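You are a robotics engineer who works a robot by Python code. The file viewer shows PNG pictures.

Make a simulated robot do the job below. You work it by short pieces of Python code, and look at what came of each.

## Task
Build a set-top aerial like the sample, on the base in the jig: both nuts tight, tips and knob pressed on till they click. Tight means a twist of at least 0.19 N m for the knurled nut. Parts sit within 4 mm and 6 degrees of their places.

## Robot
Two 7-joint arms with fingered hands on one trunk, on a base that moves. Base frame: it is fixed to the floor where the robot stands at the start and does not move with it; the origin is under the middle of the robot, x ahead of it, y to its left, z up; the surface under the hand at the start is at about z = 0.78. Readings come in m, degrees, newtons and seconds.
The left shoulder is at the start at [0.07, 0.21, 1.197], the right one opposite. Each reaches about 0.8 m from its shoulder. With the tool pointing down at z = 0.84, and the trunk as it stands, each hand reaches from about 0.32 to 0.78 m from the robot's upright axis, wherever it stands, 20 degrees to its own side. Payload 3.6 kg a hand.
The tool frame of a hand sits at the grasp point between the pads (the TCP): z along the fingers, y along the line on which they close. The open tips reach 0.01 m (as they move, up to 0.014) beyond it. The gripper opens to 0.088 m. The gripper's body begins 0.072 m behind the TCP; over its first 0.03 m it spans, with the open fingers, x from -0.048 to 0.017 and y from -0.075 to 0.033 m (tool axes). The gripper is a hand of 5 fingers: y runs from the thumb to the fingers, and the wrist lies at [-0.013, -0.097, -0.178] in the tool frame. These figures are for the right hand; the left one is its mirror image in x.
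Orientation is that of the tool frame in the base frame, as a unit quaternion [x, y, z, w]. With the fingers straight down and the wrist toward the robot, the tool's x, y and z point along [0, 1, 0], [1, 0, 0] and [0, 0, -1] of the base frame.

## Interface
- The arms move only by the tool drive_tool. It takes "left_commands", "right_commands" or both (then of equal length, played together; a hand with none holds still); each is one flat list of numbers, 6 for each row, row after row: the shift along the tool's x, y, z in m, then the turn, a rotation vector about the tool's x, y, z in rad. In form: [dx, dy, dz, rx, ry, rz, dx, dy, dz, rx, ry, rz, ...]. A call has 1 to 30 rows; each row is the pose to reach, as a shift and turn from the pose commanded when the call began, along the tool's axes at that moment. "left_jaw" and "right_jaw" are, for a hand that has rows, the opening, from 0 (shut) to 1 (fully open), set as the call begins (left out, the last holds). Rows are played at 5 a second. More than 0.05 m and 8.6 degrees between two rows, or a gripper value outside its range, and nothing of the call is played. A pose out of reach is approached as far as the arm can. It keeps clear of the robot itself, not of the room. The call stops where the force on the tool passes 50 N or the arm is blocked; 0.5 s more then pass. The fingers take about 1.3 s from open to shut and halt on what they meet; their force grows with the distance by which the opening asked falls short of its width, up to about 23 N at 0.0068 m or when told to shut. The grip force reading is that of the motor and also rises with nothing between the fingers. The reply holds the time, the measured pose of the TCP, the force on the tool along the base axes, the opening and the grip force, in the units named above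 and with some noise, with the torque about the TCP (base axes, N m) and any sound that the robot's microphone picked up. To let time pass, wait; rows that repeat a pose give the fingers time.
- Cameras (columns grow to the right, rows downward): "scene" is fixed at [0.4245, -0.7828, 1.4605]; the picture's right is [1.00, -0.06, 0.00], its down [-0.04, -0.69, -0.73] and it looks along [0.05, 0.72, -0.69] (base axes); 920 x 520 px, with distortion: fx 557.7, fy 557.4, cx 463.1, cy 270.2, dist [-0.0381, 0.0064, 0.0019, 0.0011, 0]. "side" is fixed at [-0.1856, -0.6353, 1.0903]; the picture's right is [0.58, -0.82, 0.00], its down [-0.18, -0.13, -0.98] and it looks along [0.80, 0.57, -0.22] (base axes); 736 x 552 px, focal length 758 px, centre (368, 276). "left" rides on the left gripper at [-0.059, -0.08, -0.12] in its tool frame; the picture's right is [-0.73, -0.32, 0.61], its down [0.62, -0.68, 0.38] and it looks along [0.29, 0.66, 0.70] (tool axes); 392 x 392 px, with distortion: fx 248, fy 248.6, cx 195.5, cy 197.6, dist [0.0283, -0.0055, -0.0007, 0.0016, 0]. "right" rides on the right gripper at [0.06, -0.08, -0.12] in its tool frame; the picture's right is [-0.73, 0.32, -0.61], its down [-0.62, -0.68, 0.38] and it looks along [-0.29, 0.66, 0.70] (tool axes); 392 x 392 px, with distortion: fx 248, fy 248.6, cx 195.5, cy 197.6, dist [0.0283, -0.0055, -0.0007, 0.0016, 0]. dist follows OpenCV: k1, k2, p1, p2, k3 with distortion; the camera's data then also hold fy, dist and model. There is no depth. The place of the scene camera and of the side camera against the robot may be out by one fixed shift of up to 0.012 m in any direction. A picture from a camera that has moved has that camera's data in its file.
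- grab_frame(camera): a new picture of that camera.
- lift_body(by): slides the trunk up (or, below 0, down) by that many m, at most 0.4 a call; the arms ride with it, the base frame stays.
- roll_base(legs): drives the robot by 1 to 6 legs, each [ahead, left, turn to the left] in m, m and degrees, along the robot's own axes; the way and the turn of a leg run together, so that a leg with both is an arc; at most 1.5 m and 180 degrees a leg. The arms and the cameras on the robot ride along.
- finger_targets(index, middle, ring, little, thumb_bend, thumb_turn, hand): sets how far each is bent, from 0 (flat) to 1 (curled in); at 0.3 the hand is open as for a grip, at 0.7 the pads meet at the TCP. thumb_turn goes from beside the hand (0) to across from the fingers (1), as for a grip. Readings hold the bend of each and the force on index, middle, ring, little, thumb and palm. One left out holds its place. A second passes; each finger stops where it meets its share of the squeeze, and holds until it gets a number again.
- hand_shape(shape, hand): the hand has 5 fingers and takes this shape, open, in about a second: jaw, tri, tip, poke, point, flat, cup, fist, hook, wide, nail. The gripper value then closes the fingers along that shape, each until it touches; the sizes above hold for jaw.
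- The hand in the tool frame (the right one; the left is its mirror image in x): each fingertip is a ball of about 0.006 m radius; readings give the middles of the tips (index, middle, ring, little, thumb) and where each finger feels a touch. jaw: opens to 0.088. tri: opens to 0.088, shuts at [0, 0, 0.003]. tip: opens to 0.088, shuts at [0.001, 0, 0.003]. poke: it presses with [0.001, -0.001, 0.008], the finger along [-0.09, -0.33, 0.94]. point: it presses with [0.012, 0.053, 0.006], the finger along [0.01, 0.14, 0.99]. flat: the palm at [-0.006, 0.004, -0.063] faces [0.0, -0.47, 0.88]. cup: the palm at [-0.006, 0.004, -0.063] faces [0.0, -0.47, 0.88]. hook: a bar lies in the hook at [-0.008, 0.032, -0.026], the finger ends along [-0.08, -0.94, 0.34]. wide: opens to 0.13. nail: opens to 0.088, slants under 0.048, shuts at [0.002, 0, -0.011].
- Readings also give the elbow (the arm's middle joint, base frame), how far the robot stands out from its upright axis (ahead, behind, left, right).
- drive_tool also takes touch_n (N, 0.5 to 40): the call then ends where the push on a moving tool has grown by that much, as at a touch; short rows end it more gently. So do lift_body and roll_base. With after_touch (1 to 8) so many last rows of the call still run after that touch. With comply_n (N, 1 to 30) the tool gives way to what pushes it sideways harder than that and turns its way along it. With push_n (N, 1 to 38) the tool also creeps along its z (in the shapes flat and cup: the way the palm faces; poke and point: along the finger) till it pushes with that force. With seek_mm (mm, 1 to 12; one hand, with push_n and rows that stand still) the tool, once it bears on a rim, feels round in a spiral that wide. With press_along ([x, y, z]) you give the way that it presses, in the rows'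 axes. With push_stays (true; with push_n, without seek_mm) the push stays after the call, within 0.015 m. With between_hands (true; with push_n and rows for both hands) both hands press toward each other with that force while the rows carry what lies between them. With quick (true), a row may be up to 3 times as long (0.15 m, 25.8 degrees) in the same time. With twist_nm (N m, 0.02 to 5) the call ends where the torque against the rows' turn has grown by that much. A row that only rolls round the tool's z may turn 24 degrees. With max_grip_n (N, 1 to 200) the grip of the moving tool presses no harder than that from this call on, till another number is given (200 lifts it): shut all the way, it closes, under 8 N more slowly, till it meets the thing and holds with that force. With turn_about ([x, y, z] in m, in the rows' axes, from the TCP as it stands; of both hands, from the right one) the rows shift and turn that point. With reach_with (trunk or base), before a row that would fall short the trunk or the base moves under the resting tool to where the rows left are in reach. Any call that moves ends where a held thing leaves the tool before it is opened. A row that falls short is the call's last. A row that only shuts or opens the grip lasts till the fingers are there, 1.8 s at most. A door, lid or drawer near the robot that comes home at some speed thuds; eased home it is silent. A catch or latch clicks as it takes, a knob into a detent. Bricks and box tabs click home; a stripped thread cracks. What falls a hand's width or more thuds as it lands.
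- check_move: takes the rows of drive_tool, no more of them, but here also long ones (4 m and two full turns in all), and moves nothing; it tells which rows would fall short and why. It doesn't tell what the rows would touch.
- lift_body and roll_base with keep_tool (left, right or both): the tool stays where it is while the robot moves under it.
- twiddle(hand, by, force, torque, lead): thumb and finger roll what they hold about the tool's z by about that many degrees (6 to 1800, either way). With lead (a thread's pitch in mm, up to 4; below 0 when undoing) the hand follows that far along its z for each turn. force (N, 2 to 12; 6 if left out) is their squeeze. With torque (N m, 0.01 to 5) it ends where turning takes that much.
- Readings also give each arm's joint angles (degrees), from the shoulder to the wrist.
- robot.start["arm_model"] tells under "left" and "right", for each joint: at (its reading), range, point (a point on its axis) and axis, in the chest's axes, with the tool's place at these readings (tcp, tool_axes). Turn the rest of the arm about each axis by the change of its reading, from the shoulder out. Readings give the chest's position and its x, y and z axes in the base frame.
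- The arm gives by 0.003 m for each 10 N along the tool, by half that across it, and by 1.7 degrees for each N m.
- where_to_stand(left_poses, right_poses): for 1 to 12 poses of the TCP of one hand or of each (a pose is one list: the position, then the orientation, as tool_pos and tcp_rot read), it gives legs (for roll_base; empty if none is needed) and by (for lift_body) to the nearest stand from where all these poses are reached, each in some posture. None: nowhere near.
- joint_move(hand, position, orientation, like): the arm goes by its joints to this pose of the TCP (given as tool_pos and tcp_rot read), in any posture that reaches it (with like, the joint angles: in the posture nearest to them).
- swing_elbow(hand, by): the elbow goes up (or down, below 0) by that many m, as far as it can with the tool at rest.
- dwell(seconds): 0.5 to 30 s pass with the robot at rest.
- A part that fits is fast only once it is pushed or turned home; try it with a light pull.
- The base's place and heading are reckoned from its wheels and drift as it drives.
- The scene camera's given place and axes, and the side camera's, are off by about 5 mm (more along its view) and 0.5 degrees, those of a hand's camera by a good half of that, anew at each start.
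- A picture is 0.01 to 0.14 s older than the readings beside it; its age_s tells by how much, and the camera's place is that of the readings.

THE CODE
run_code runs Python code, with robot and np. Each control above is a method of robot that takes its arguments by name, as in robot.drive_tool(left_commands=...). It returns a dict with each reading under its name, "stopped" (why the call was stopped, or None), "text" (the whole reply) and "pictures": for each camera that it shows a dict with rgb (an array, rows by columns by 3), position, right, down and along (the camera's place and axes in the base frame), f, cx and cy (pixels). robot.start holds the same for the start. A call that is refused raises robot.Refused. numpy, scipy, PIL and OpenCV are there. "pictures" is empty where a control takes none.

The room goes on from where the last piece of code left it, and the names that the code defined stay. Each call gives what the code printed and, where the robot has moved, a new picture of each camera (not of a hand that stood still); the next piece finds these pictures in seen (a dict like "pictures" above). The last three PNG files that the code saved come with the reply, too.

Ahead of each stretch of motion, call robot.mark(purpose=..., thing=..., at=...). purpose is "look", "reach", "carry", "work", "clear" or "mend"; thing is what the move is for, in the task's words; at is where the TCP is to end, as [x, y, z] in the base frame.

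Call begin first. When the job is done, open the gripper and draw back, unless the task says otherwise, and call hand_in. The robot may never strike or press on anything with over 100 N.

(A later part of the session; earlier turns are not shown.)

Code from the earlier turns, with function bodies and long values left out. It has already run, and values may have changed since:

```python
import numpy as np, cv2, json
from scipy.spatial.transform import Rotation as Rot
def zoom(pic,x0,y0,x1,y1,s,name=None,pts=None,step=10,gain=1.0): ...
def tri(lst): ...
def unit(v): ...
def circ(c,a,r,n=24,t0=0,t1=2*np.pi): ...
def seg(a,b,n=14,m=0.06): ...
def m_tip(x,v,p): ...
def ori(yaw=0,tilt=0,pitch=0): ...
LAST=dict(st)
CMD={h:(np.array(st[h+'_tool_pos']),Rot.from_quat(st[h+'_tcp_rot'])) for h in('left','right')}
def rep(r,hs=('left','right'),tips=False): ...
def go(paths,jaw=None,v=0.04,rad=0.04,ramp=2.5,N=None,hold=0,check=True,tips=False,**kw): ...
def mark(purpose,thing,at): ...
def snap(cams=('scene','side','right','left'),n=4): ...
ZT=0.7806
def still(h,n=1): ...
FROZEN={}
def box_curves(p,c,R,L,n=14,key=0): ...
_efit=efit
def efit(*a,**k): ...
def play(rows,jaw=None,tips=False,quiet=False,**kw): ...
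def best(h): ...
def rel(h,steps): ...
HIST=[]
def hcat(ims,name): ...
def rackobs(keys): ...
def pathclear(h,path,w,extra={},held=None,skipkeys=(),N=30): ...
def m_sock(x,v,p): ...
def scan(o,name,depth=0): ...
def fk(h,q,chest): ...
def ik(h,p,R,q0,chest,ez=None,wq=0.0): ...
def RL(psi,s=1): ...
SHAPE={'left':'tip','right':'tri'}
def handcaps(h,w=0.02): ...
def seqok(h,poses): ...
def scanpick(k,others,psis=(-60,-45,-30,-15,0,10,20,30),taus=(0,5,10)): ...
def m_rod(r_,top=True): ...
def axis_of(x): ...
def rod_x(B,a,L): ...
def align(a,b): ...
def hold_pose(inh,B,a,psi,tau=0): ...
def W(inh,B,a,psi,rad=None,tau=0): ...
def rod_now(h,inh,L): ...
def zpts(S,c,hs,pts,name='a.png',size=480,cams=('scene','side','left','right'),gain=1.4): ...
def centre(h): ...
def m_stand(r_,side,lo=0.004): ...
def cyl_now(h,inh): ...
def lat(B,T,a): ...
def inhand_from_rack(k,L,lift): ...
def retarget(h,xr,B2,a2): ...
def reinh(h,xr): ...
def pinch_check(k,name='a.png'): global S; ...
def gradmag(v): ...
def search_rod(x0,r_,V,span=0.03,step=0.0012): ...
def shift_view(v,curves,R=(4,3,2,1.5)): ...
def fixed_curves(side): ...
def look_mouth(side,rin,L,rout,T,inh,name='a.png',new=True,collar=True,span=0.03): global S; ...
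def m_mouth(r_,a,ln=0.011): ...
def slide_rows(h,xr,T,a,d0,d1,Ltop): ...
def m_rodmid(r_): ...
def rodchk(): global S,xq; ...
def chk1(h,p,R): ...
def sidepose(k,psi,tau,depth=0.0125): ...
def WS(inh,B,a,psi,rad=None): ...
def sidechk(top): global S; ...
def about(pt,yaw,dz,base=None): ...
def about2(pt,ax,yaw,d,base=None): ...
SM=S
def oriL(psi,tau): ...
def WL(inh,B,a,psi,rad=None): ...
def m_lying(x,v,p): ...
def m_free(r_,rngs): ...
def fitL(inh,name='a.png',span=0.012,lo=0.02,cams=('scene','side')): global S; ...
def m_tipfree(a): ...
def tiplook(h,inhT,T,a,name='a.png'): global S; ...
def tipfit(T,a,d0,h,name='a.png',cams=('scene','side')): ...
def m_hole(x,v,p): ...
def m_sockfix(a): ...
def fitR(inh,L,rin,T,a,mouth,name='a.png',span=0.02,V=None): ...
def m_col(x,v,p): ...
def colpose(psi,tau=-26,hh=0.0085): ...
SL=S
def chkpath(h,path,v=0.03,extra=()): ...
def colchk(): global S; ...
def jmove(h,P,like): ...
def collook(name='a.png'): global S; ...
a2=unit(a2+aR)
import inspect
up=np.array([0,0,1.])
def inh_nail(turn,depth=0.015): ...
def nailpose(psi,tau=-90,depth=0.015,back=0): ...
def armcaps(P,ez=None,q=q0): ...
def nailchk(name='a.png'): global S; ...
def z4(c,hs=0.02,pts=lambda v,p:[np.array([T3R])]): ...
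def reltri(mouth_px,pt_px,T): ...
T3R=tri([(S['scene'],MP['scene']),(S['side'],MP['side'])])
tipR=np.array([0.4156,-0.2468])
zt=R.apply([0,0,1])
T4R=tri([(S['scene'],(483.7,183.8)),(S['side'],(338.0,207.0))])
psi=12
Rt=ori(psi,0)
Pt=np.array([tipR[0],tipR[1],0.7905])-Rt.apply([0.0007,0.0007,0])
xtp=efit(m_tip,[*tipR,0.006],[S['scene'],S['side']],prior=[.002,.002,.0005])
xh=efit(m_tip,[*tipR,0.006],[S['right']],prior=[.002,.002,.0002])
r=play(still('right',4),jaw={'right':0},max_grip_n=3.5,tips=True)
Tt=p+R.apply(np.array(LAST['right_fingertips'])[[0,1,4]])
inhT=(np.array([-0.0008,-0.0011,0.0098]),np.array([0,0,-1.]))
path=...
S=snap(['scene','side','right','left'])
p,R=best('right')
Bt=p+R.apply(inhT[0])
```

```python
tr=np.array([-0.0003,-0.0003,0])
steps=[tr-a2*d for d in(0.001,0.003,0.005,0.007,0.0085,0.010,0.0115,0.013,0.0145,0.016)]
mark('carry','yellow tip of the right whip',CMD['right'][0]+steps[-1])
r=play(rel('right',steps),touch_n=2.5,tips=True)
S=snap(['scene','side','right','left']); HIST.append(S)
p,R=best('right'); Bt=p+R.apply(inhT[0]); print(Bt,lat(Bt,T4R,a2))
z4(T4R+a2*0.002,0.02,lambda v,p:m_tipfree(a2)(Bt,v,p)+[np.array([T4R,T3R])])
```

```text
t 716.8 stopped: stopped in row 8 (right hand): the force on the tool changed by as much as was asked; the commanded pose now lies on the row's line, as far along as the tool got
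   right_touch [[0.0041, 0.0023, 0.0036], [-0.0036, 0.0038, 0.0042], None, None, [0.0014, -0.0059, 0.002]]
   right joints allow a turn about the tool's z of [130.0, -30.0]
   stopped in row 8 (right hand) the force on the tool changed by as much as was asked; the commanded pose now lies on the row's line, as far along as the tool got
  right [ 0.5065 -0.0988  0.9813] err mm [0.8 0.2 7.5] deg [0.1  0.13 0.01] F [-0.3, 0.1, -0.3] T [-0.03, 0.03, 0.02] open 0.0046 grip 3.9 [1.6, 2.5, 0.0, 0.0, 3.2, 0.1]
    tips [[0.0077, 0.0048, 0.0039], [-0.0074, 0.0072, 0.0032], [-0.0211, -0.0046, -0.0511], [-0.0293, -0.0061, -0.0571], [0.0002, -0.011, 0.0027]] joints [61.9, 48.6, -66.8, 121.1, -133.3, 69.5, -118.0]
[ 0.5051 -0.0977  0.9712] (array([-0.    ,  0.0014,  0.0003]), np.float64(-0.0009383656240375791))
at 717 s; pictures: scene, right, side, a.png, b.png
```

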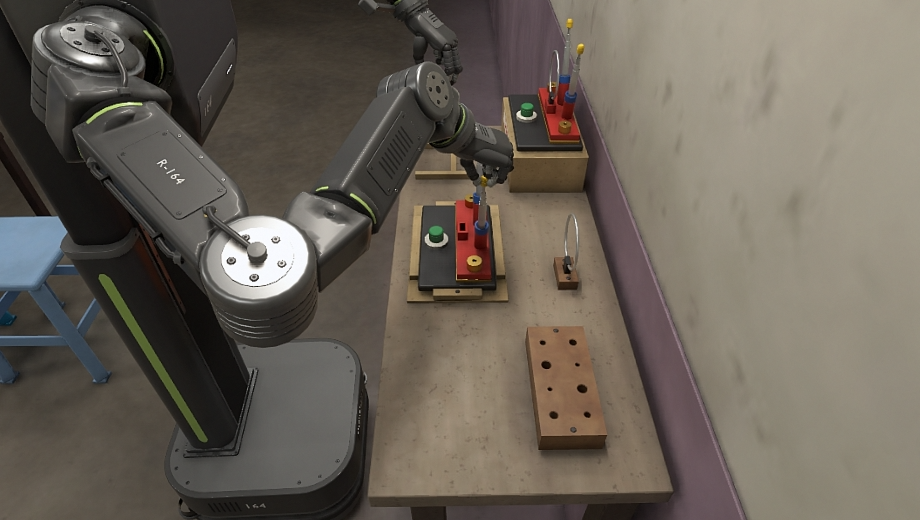

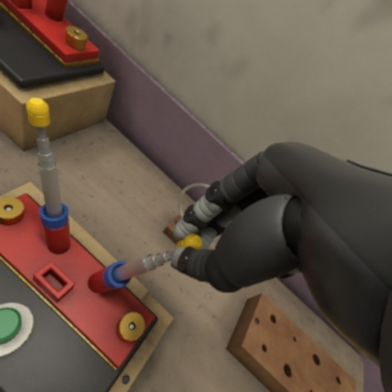

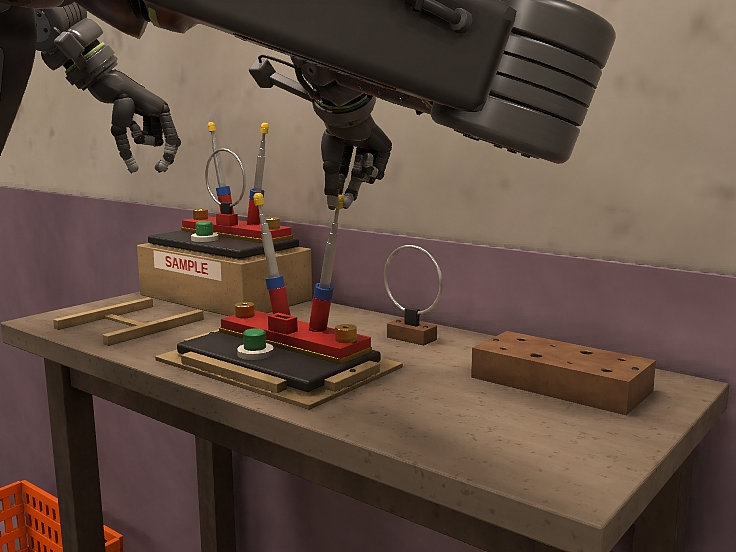

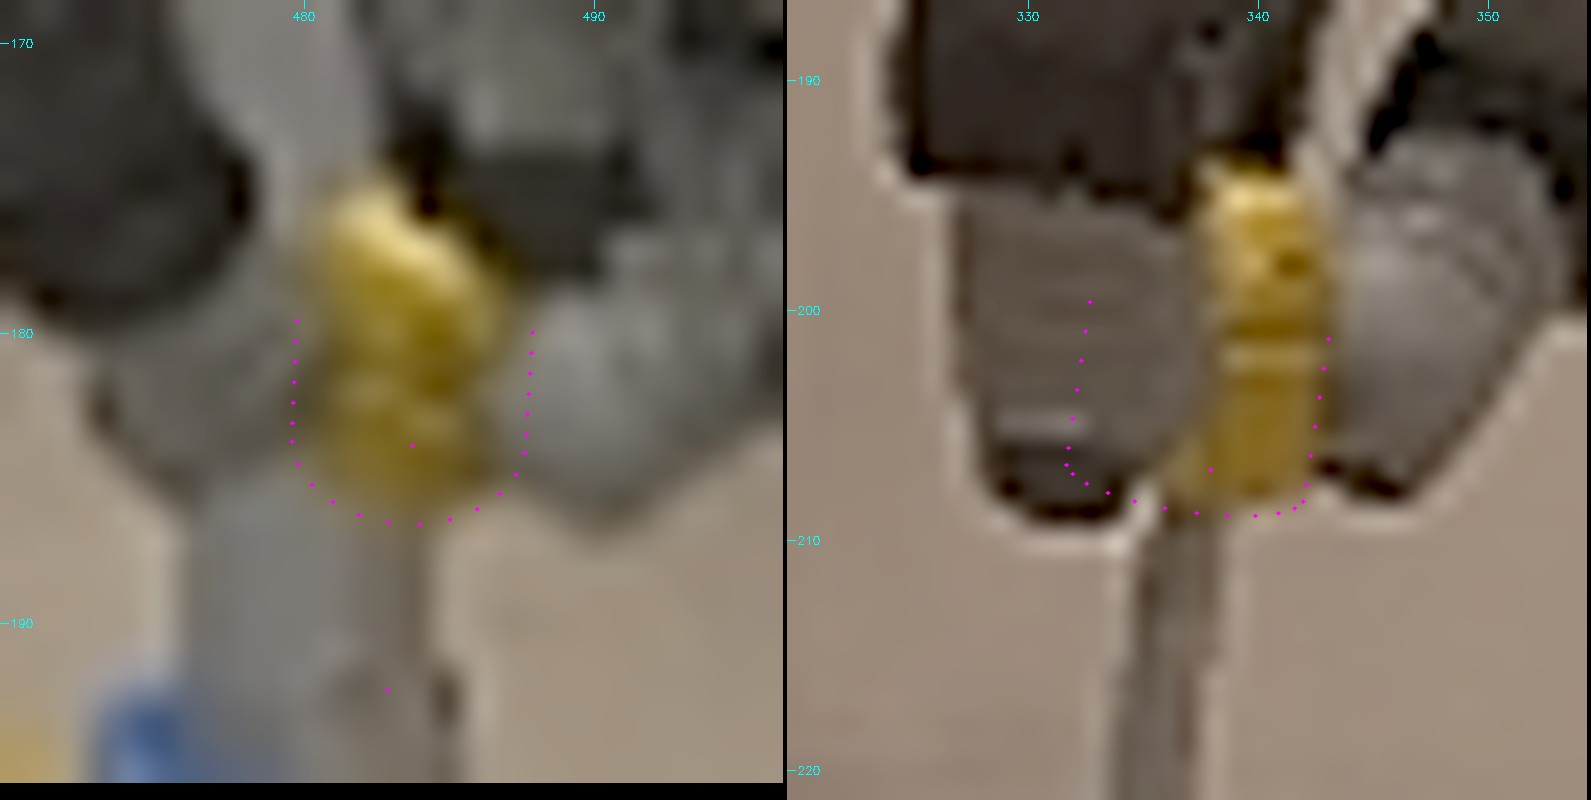

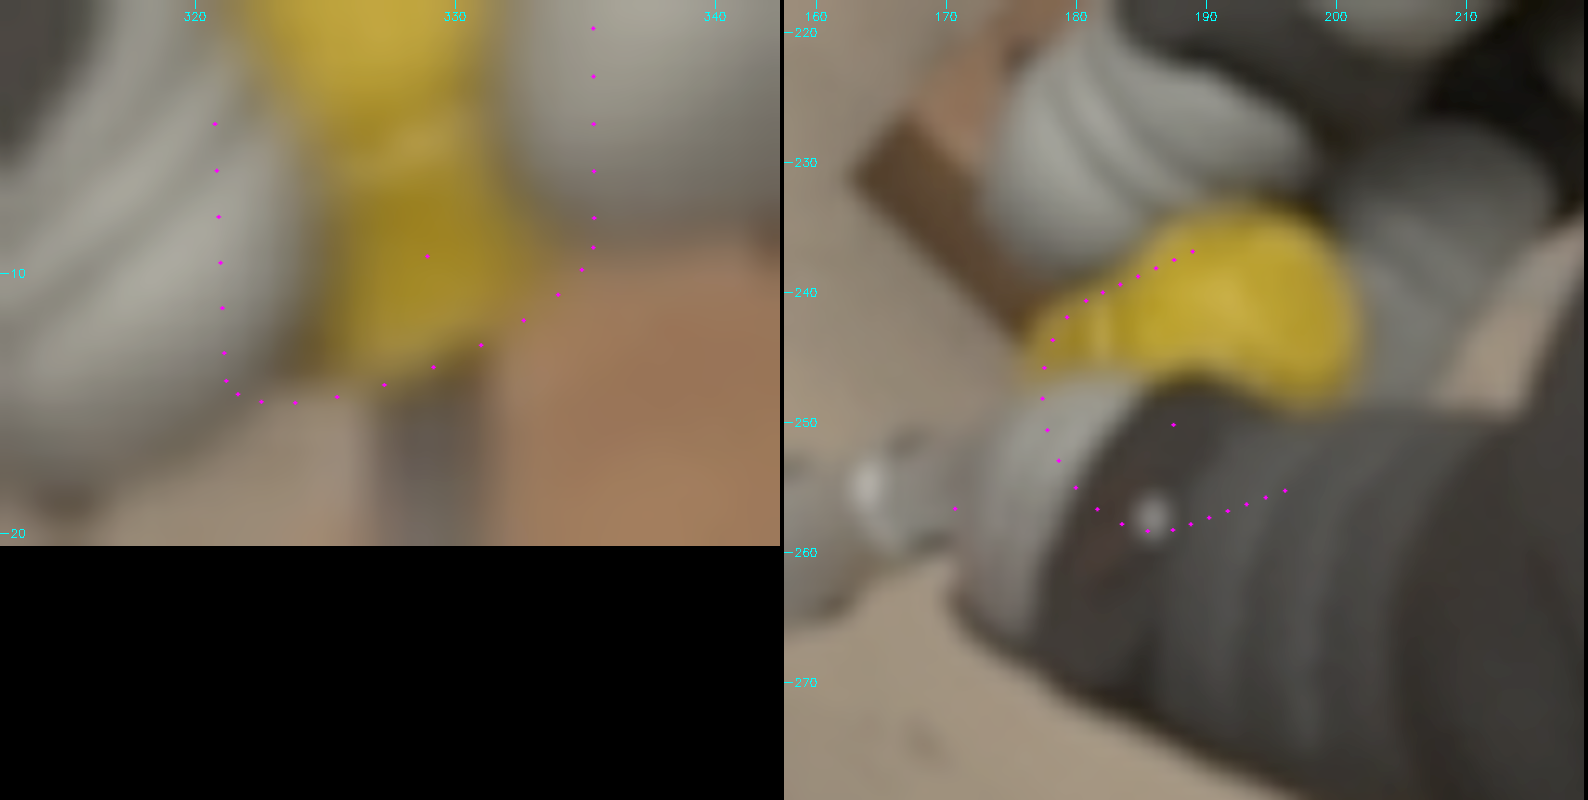

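```python
tr=np.array([-0.0003,-0.0006,0])
steps=[tr*0.5,tr]+[tr-a2*d for d in(0.001,0.002,0.0033,0.0046,0.006,0.0073,0.0086,0.010,0.011,0.012)]
mark('work','yellow tip of the right whip',CMD['right'][0]-a2*0.008)
r=play(rel('right',steps),jaw={'right':0},max_grip_n=11,touch_n=14,tips=True)
S=snap(['scene','side','right','left']); HIST.append(S)
p,R=best('right'); Bt=p+R.apply(inhT[0]); print(Bt,lat(Bt,T4R,a2))
z4(T4R-a2*0.002,0.02,lambda v,p:m_tipfree(a2)(Bt,v,p)+[np.array([T4R,T3R])])
```

```text
t 719.3 stopped: None
   right_touch [[0.0042, 0.0022, 0.0025], [-0.0045, 0.005, 0.0031], None, None, [0.0008, -0.0042, 0.0014]]
   right joints allow a turn about the tool's z of [140.0, -30.0]
   heard snap
  right [ 0.5063 -0.098   0.972 ] err mm [-0.  -1.   2.4] deg [-0.05 -0.23 -0.19] F [-0.3, -2.1, 6.8] T [0.0, -0.02, -0.02] open 0.003 grip 11.2 [6.6, 10.6, 0.0, 0.1, 10.3, 0.0]
    tips [[0.0079, 0.0027, 0.0031], [-0.0069, 0.005, 0.0034], [-0.0213, -0.003, -0.0552], [-0.031, -0.0044, -0.059], [0.0018, -0.0067, 0.0006]] joints [60.9, 48.3, -67.4, 120.6, -134.8, 68.5, -117.8]
[ 0.5057 -0.0975  0.962 ] (array([ 0.0004, -0.0002, -0.    ]), np.float64(-0.010021727868529394))
at 719 s; pictures: scene, right, side, a.png, b.png
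```

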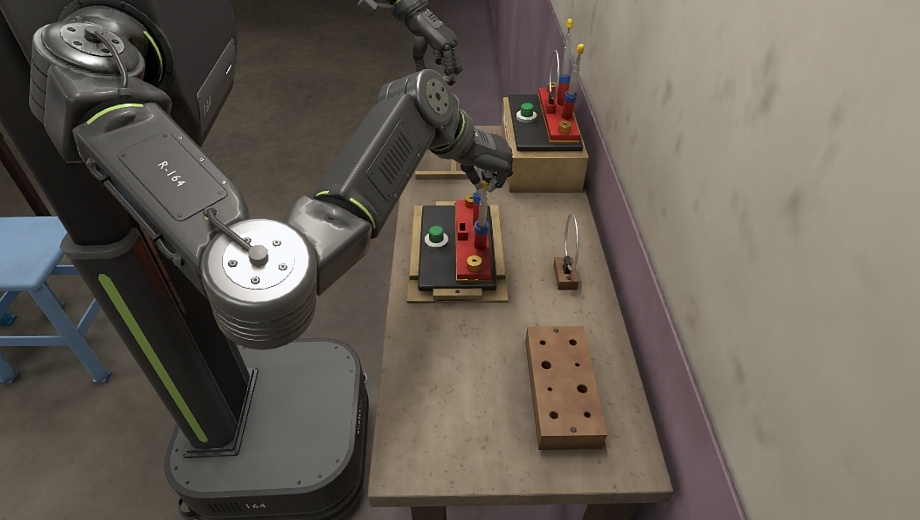

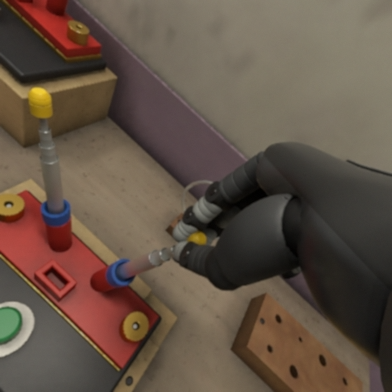

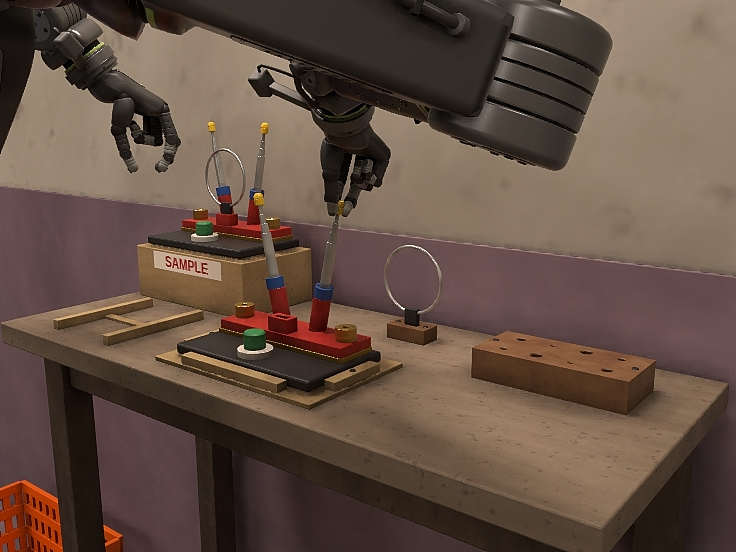

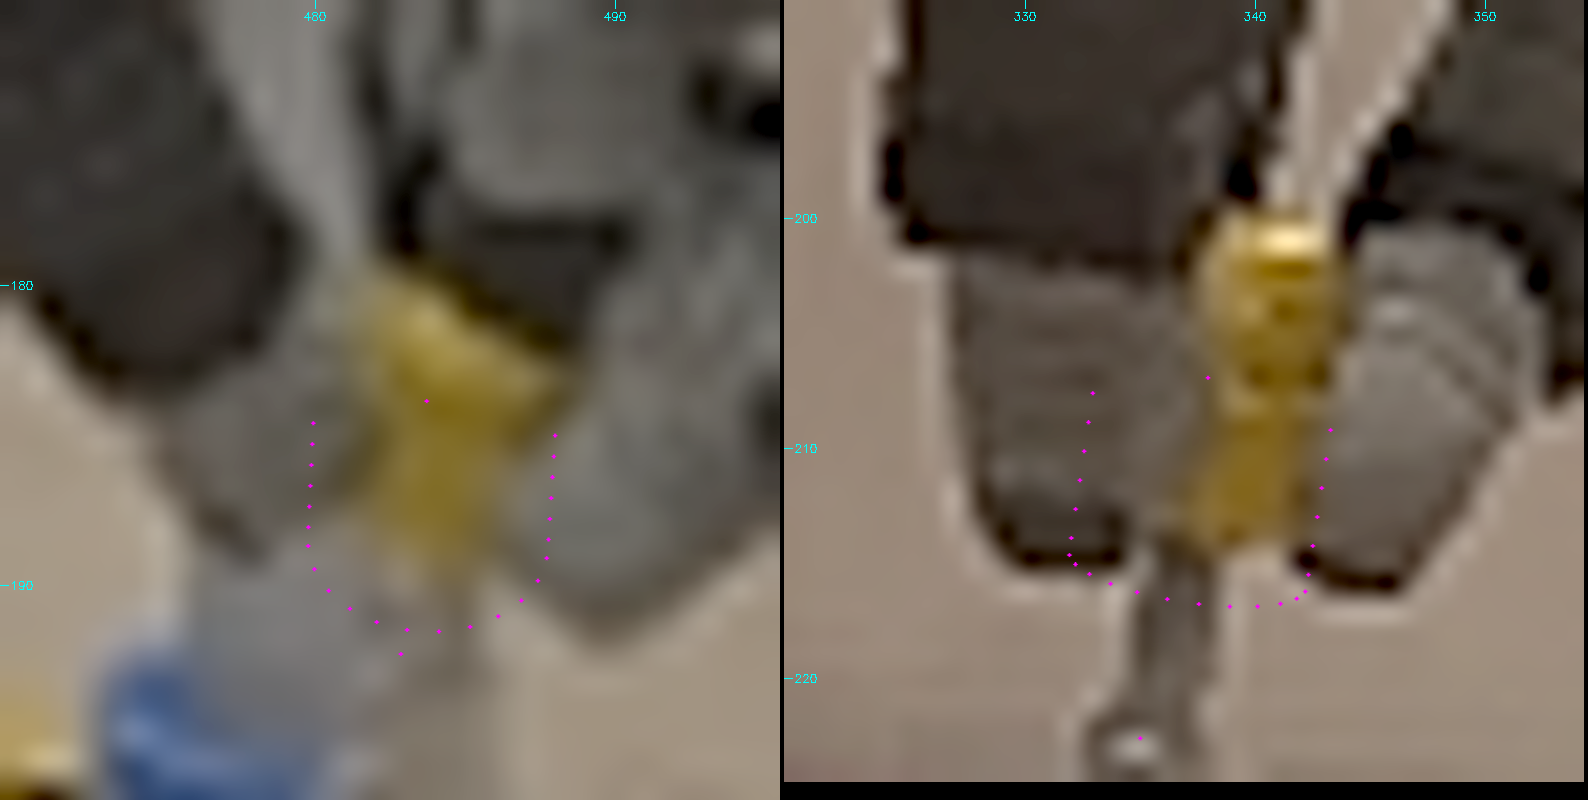

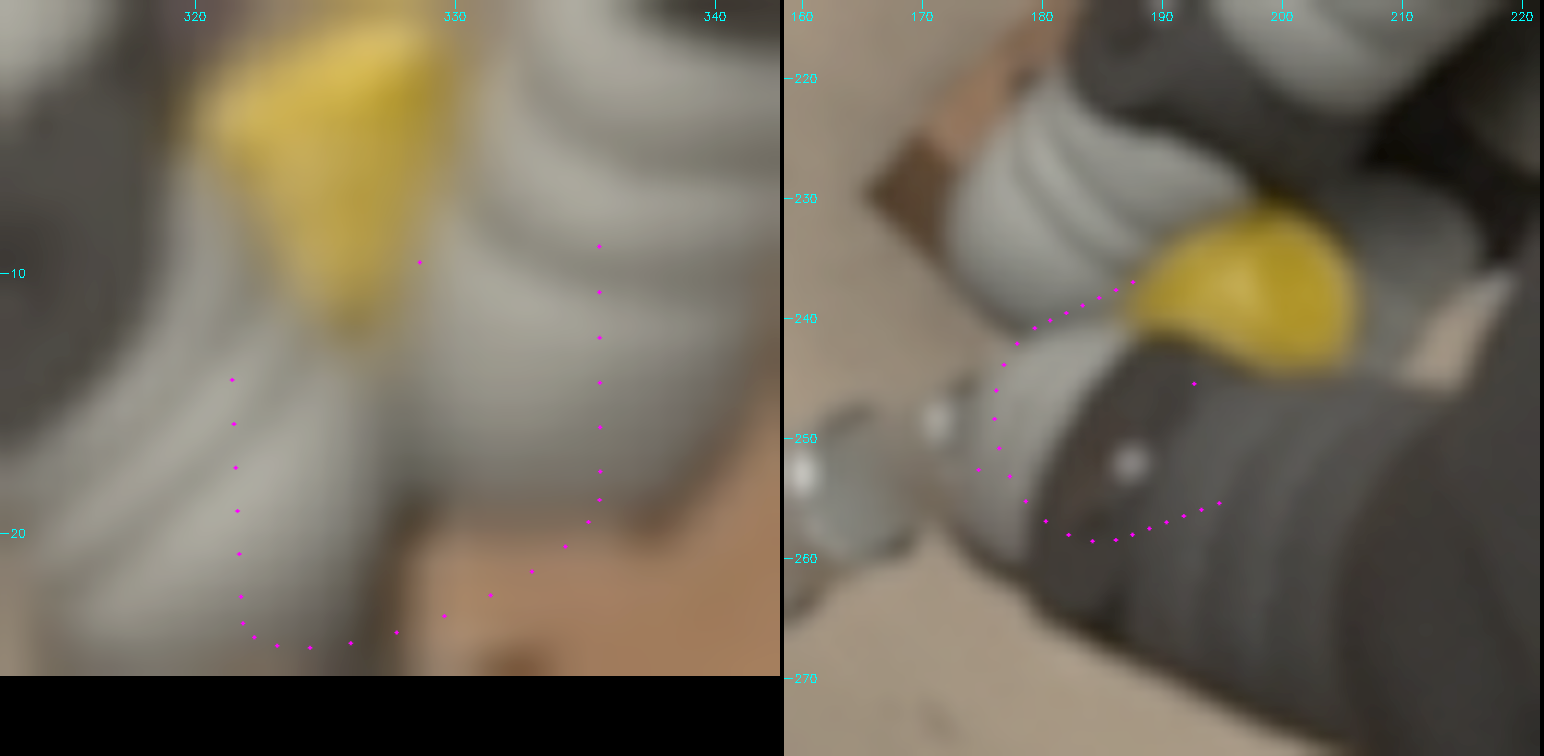

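```python
mark('clear','yellow tip of the right whip',CMD['right'][0]+a2*0.03)
r=play(still('right',2),jaw={'right':0.024},tips=True)
S=snap(['scene','side','right','left']); HIST.append(S)
z4(T4R-a2*0.002,0.03,lambda v,p:m_tipfree(a2)(T4R-a2*0.008,v,p)+[np.array([T4R,T3R])])
print(type(SL), SL.keys() if isinstance(SL,dict) else len(SL), type(SM), SM.keys() if isinstance(SM,dict) else len(SM))
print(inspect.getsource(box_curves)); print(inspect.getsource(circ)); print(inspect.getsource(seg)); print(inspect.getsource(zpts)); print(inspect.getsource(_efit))
```

```text
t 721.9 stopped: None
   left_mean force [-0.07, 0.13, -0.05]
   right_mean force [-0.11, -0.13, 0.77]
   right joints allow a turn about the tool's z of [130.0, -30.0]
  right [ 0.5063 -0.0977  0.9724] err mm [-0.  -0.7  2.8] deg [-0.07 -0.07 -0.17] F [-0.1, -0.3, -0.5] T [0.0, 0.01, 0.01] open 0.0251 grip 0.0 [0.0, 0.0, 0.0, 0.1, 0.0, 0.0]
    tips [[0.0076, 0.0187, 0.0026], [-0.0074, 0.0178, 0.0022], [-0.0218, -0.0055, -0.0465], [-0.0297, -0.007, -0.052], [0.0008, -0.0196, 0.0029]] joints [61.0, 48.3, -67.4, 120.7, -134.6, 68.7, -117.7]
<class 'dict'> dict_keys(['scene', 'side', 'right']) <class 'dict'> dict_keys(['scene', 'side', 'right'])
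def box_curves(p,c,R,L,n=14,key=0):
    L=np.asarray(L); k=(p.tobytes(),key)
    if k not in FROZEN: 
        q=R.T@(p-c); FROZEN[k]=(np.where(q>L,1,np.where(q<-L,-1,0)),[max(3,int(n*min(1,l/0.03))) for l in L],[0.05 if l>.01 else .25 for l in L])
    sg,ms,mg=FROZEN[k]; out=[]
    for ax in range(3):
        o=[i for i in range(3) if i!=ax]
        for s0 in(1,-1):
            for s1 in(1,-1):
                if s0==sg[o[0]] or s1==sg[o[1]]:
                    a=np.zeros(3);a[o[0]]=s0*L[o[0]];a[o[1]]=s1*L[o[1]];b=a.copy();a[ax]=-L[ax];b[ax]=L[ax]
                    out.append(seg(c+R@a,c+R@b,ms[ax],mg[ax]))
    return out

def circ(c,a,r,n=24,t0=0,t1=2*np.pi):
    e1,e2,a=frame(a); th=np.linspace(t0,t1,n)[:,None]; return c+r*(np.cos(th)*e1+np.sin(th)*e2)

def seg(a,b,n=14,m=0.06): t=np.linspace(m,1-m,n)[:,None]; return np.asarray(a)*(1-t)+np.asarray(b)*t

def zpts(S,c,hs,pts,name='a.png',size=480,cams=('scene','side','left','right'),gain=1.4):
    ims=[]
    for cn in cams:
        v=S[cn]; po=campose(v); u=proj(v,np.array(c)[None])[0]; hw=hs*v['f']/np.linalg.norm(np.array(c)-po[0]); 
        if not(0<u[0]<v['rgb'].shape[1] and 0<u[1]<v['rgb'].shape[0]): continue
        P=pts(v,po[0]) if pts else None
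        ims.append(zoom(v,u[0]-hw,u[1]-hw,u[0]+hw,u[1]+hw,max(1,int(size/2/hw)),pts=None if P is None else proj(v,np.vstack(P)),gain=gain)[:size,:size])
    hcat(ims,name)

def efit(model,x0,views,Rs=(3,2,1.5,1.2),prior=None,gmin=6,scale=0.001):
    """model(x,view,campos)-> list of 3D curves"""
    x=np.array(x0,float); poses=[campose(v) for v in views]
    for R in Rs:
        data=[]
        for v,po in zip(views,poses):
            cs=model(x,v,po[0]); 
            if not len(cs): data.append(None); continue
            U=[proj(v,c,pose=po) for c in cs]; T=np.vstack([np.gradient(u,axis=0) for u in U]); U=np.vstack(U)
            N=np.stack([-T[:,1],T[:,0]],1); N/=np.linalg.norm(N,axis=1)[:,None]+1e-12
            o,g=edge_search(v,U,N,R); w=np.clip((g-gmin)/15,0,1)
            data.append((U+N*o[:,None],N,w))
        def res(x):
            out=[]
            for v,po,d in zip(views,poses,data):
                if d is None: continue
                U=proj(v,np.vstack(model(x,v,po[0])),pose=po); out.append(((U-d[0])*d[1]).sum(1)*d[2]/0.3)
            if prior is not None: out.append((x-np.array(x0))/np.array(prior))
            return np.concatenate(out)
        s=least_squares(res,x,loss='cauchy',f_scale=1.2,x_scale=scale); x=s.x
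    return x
at 722 s; pictures: scene, right, side, a.png, b.png
```

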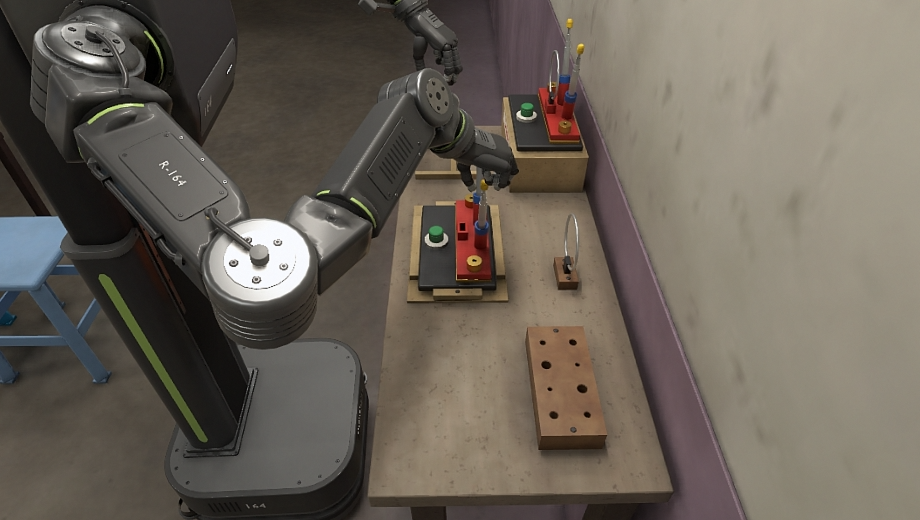

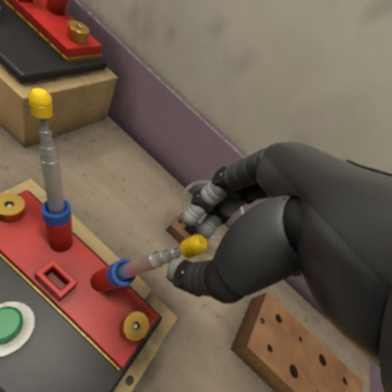

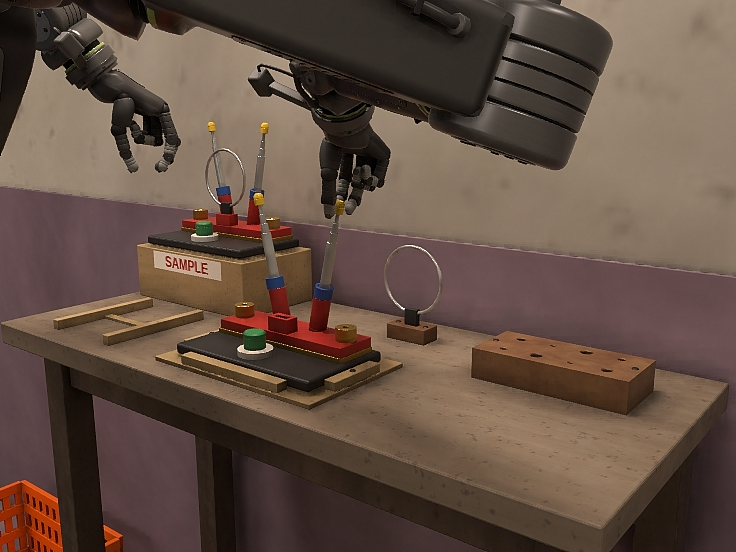

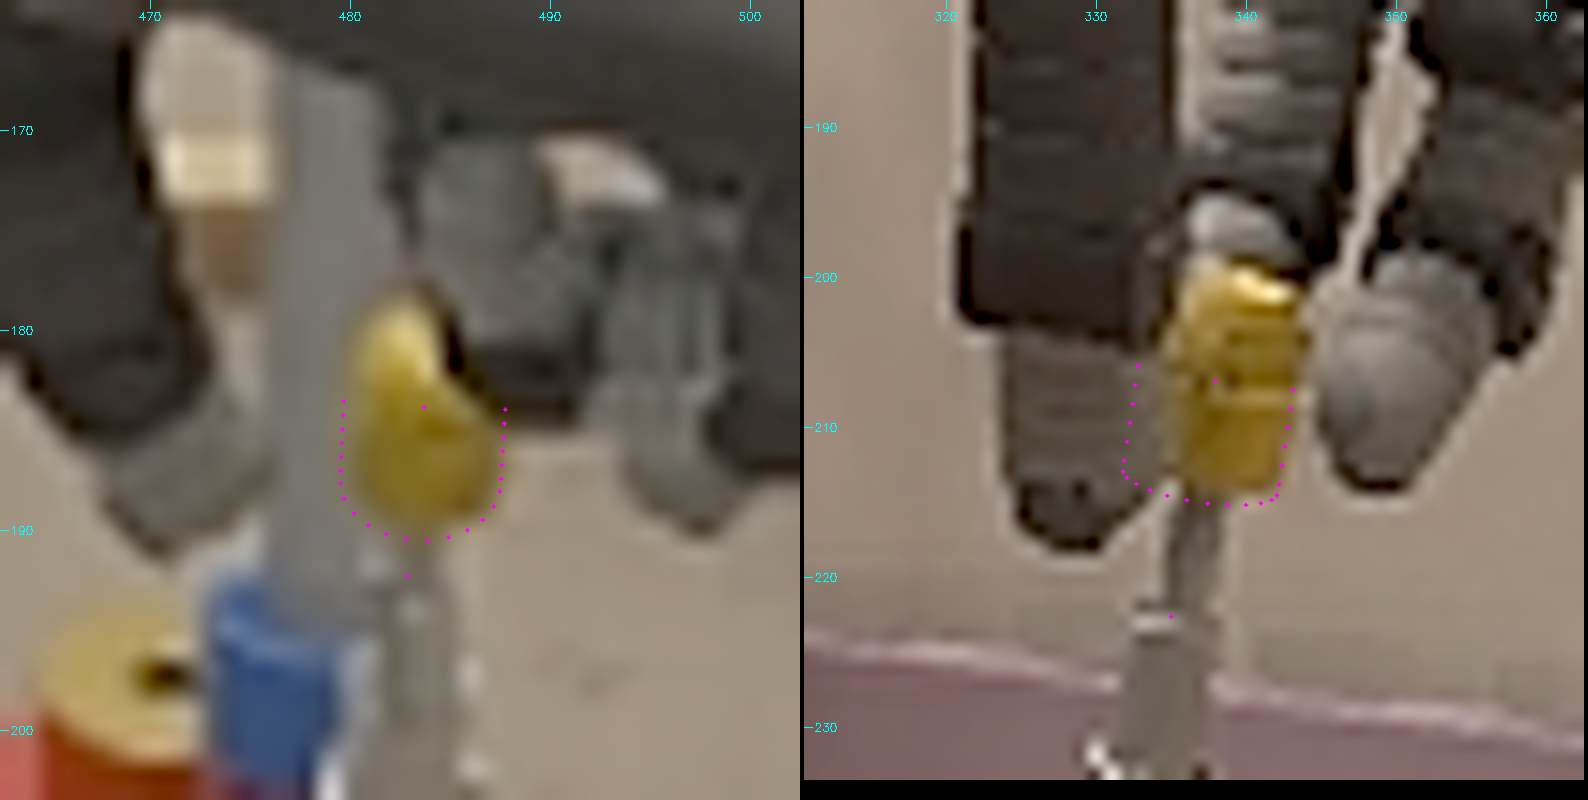

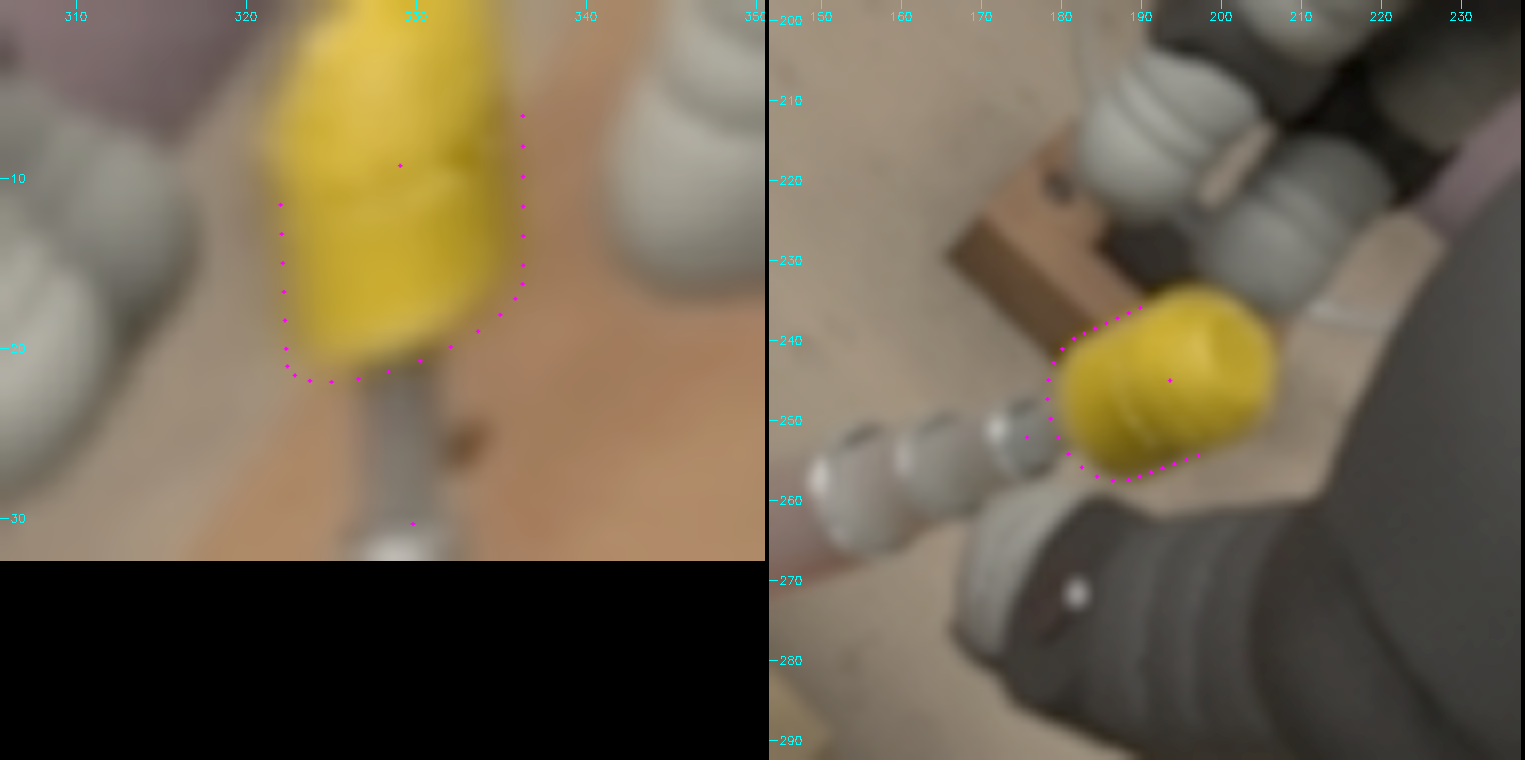

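```python
def m_ring(x,v,p):
    c=np.array(x[:3]); n=unit([1,x[3]*10,x[4]*10]); C=circ(c,n,x[5],n=49)[:-1]; keep=C[:,2]>c[2]-x[5]*0.88
    T=np.cross(n,C-c); W_=C-p; N=np.cross(T,W_); N/=np.linalg.norm(N,axis=1)[:,None]
    if 'rk' not in FROZEN:
        i0=int(np.argmin(C[:,2])); FROZEN['rk']=[(i0+j)%48 for j in range(48) if keep[(i0+j)%48]]
    k=FROZEN['rk']; return [(C+x[6]*N)[k],(C-x[6]*N)[k]]
FROZEN.clear()
x0=[0.649,-0.11,0.857,0,0,0.042,0.0018]
zpts(S,[0.649,-0.11,0.84],0.07,lambda v,p:m_ring(x0,v,p),cams=('scene','side'),size=950,name='a.png')
zpts(S,[0.478,-0.034,0.835],0.03,None,cams=('scene','side','right'),size=620,name='b.png')
```

```text
at 722 s; pictures: a.png, b.png
```

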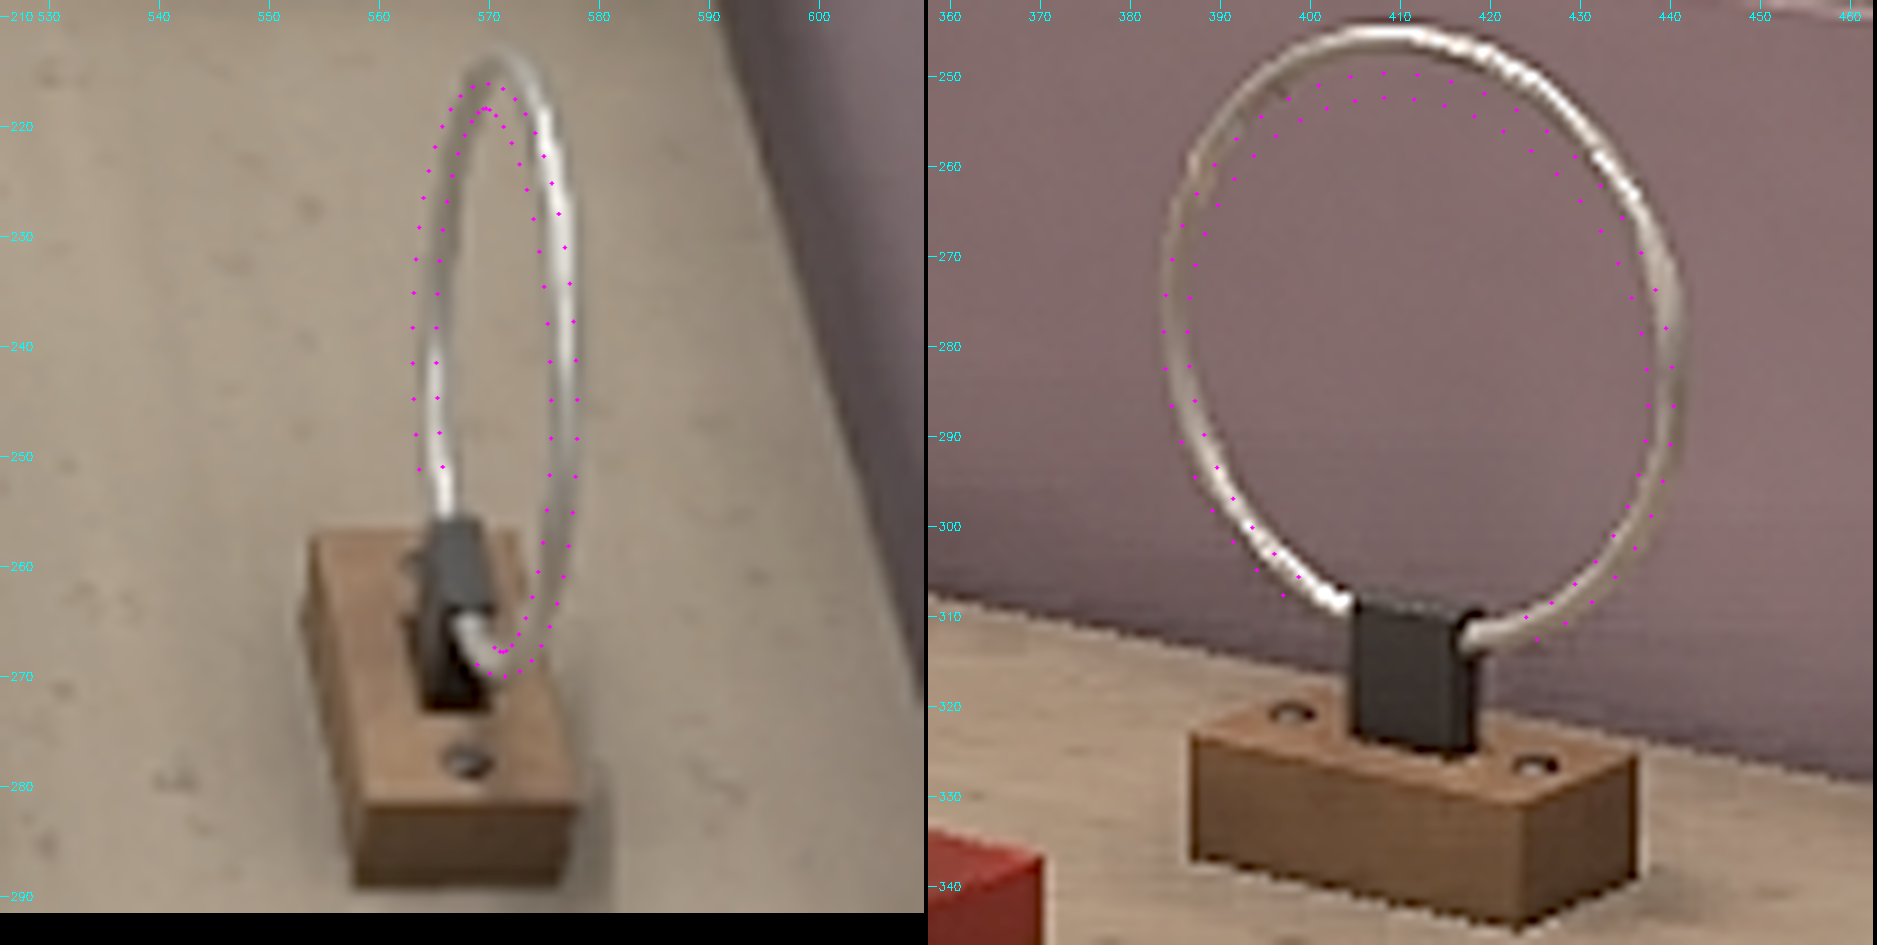

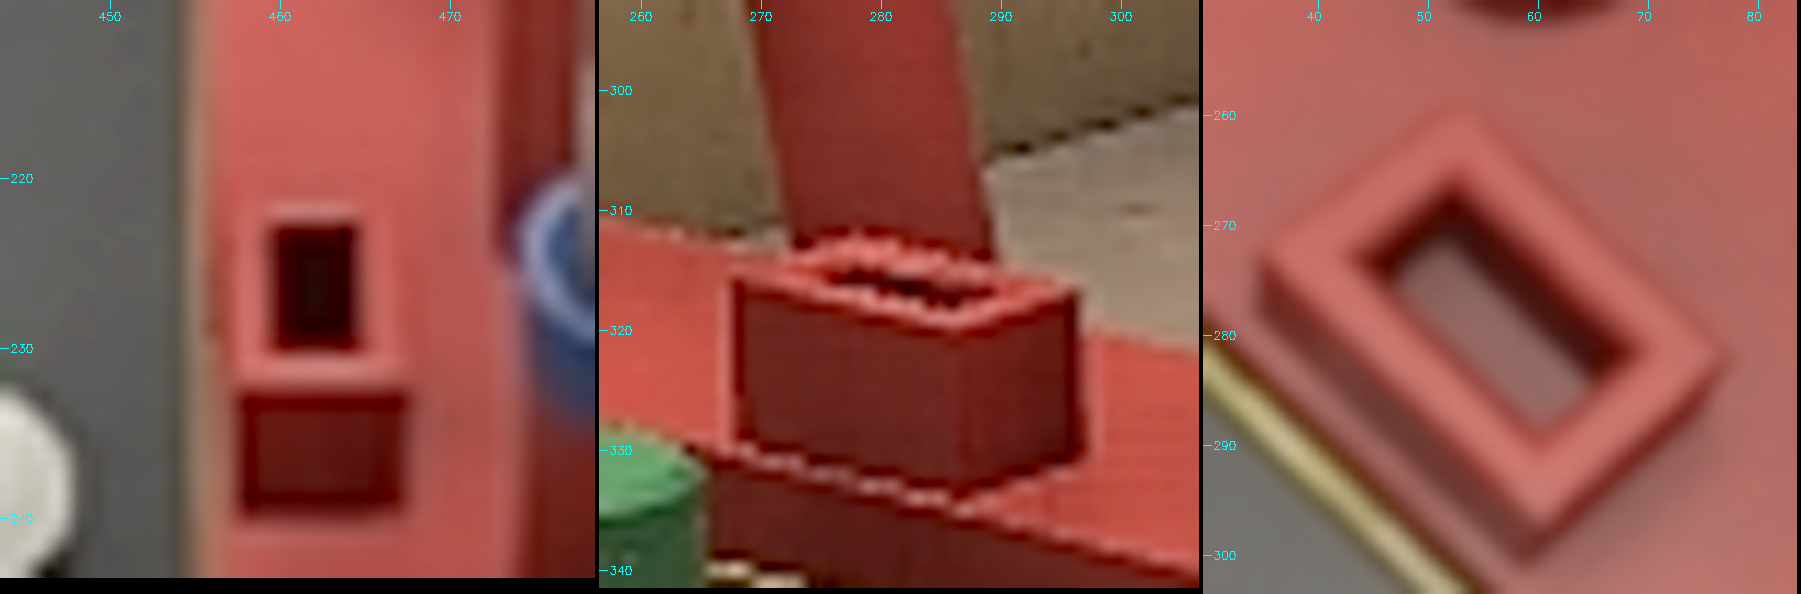

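```python
V2=[S['scene'],S['side']]
xg=efit(m_ring,[0.650,-0.11,0.860,0,0,0.044,0.002],V2,Rs=(3,2,1.5,1.2),prior=[.003,.003,.003,.005,.005,.002,.0005]); print('ring',xg,np.degrees(xg[3:5]*10))
def m_box(zb,key=0):
    # x: cx,cy,ztop,yaw(rad/10... scaled),hx,hy
    def m(x,v,p):
        R_=Rot.from_euler('z',x[3]*10).as_matrix(); h=(x[2]-zb)/2
        return box_curves(p,np.array([x[0],x[1],zb+h]),R_,[x[4],x[5],h],key=key)
    return m
xh_=efit(m_box(ZT),[0.649,-0.11,0.800,0,0.018,0.032],V2,Rs=(4,3,2,1.5,1.2),prior=[.003,.003,.002,.005,.003,.003]); print('holder',xh_,np.degrees(xh_[3]*10))
xf_=efit(m_box(xh_[2],1),[xh_[0],xh_[1],0.8195,0,0.0045,0.0105],V2,Rs=(2,1.5,1.2),prior=[.002,.002,.002,.003,.001,.001]); print('foot',xf_,np.degrees(xf_[3]*10))
FROZEN.clear()
zpts(S,[0.649,-0.11,0.84],0.07,lambda v,p:m_ring(xg,v,p)+m_box(ZT)(xh_,v,p)+m_box(xh_[2],1)(xf_,v,p),cams=('scene','side'),size=950,name='a.png')
def m_slot(x,v,p):
    R_=Rot.from_euler('z',x[3]*10).as_matrix(); c=np.array(x[:3]); C=m_box(0.8205,2)(x[:6],v,p)
    if v['cam']!='side':
        K=[c+R_@[sx*x[6],sy*x[7],0] for sx,sy in((1,1),(1,-1),(-1,-1),(-1,1))]; C+=[seg(K[i],K[(i+1)%4],8,0.2) for i in range(4)]
    return C
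xs=efit(m_slot,[0.478,-0.034,0.8373,-0.005,0.0085,0.015,0.0045,0.0105],V2,Rs=(2,1.5,1.2),prior=[.002,.002,.001,.003,.001,.001,.001,.001]); print('slot',xs,np.degrees(xs[3]*10))
xs2=efit(m_slot,xs,[S['right']],Rs=(2.5,1.5,1.2),prior=[.002,.002,.0001,.003,.001,.001,.001,.001]); print('slot (hand cam)',xs2,np.degrees(xs2[3]*10))
FROZEN.clear()
zpts(S,xs[:3],0.03,lambda v,p:m_slot(xs2 if v['cam']=='right' else xs,v,p),cams=('scene','side','right'),size=620,name='b.png')
hcat([zoom(S['scene'],525,10,600,150,6),zoom(S['side'],175,110,300,255,6)],'c.png')
```

```text
ring [ 0.6491 -0.1101  0.8624 -0.0047 -0.0005  0.0446  0.0013] [-2.6868 -0.2772]
holder [ 0.6494 -0.1108  0.7996 -0.0049  0.016   0.0301] -2.822192482669328
foot [ 0.6482 -0.1113  0.8197 -0.0114  0.0033  0.01  ] -6.544004682541138
slot [ 0.4778 -0.0342  0.8378 -0.0039  0.0085  0.0166  0.0045  0.0106] -2.242430332090651
slot (hand cam) [ 0.4766 -0.0339  0.8378 -0.0042  0.0084  0.0161  0.0051  0.0111] -2.415401167716647
at 722 s; pictures: a.png, b.png, c.png
```

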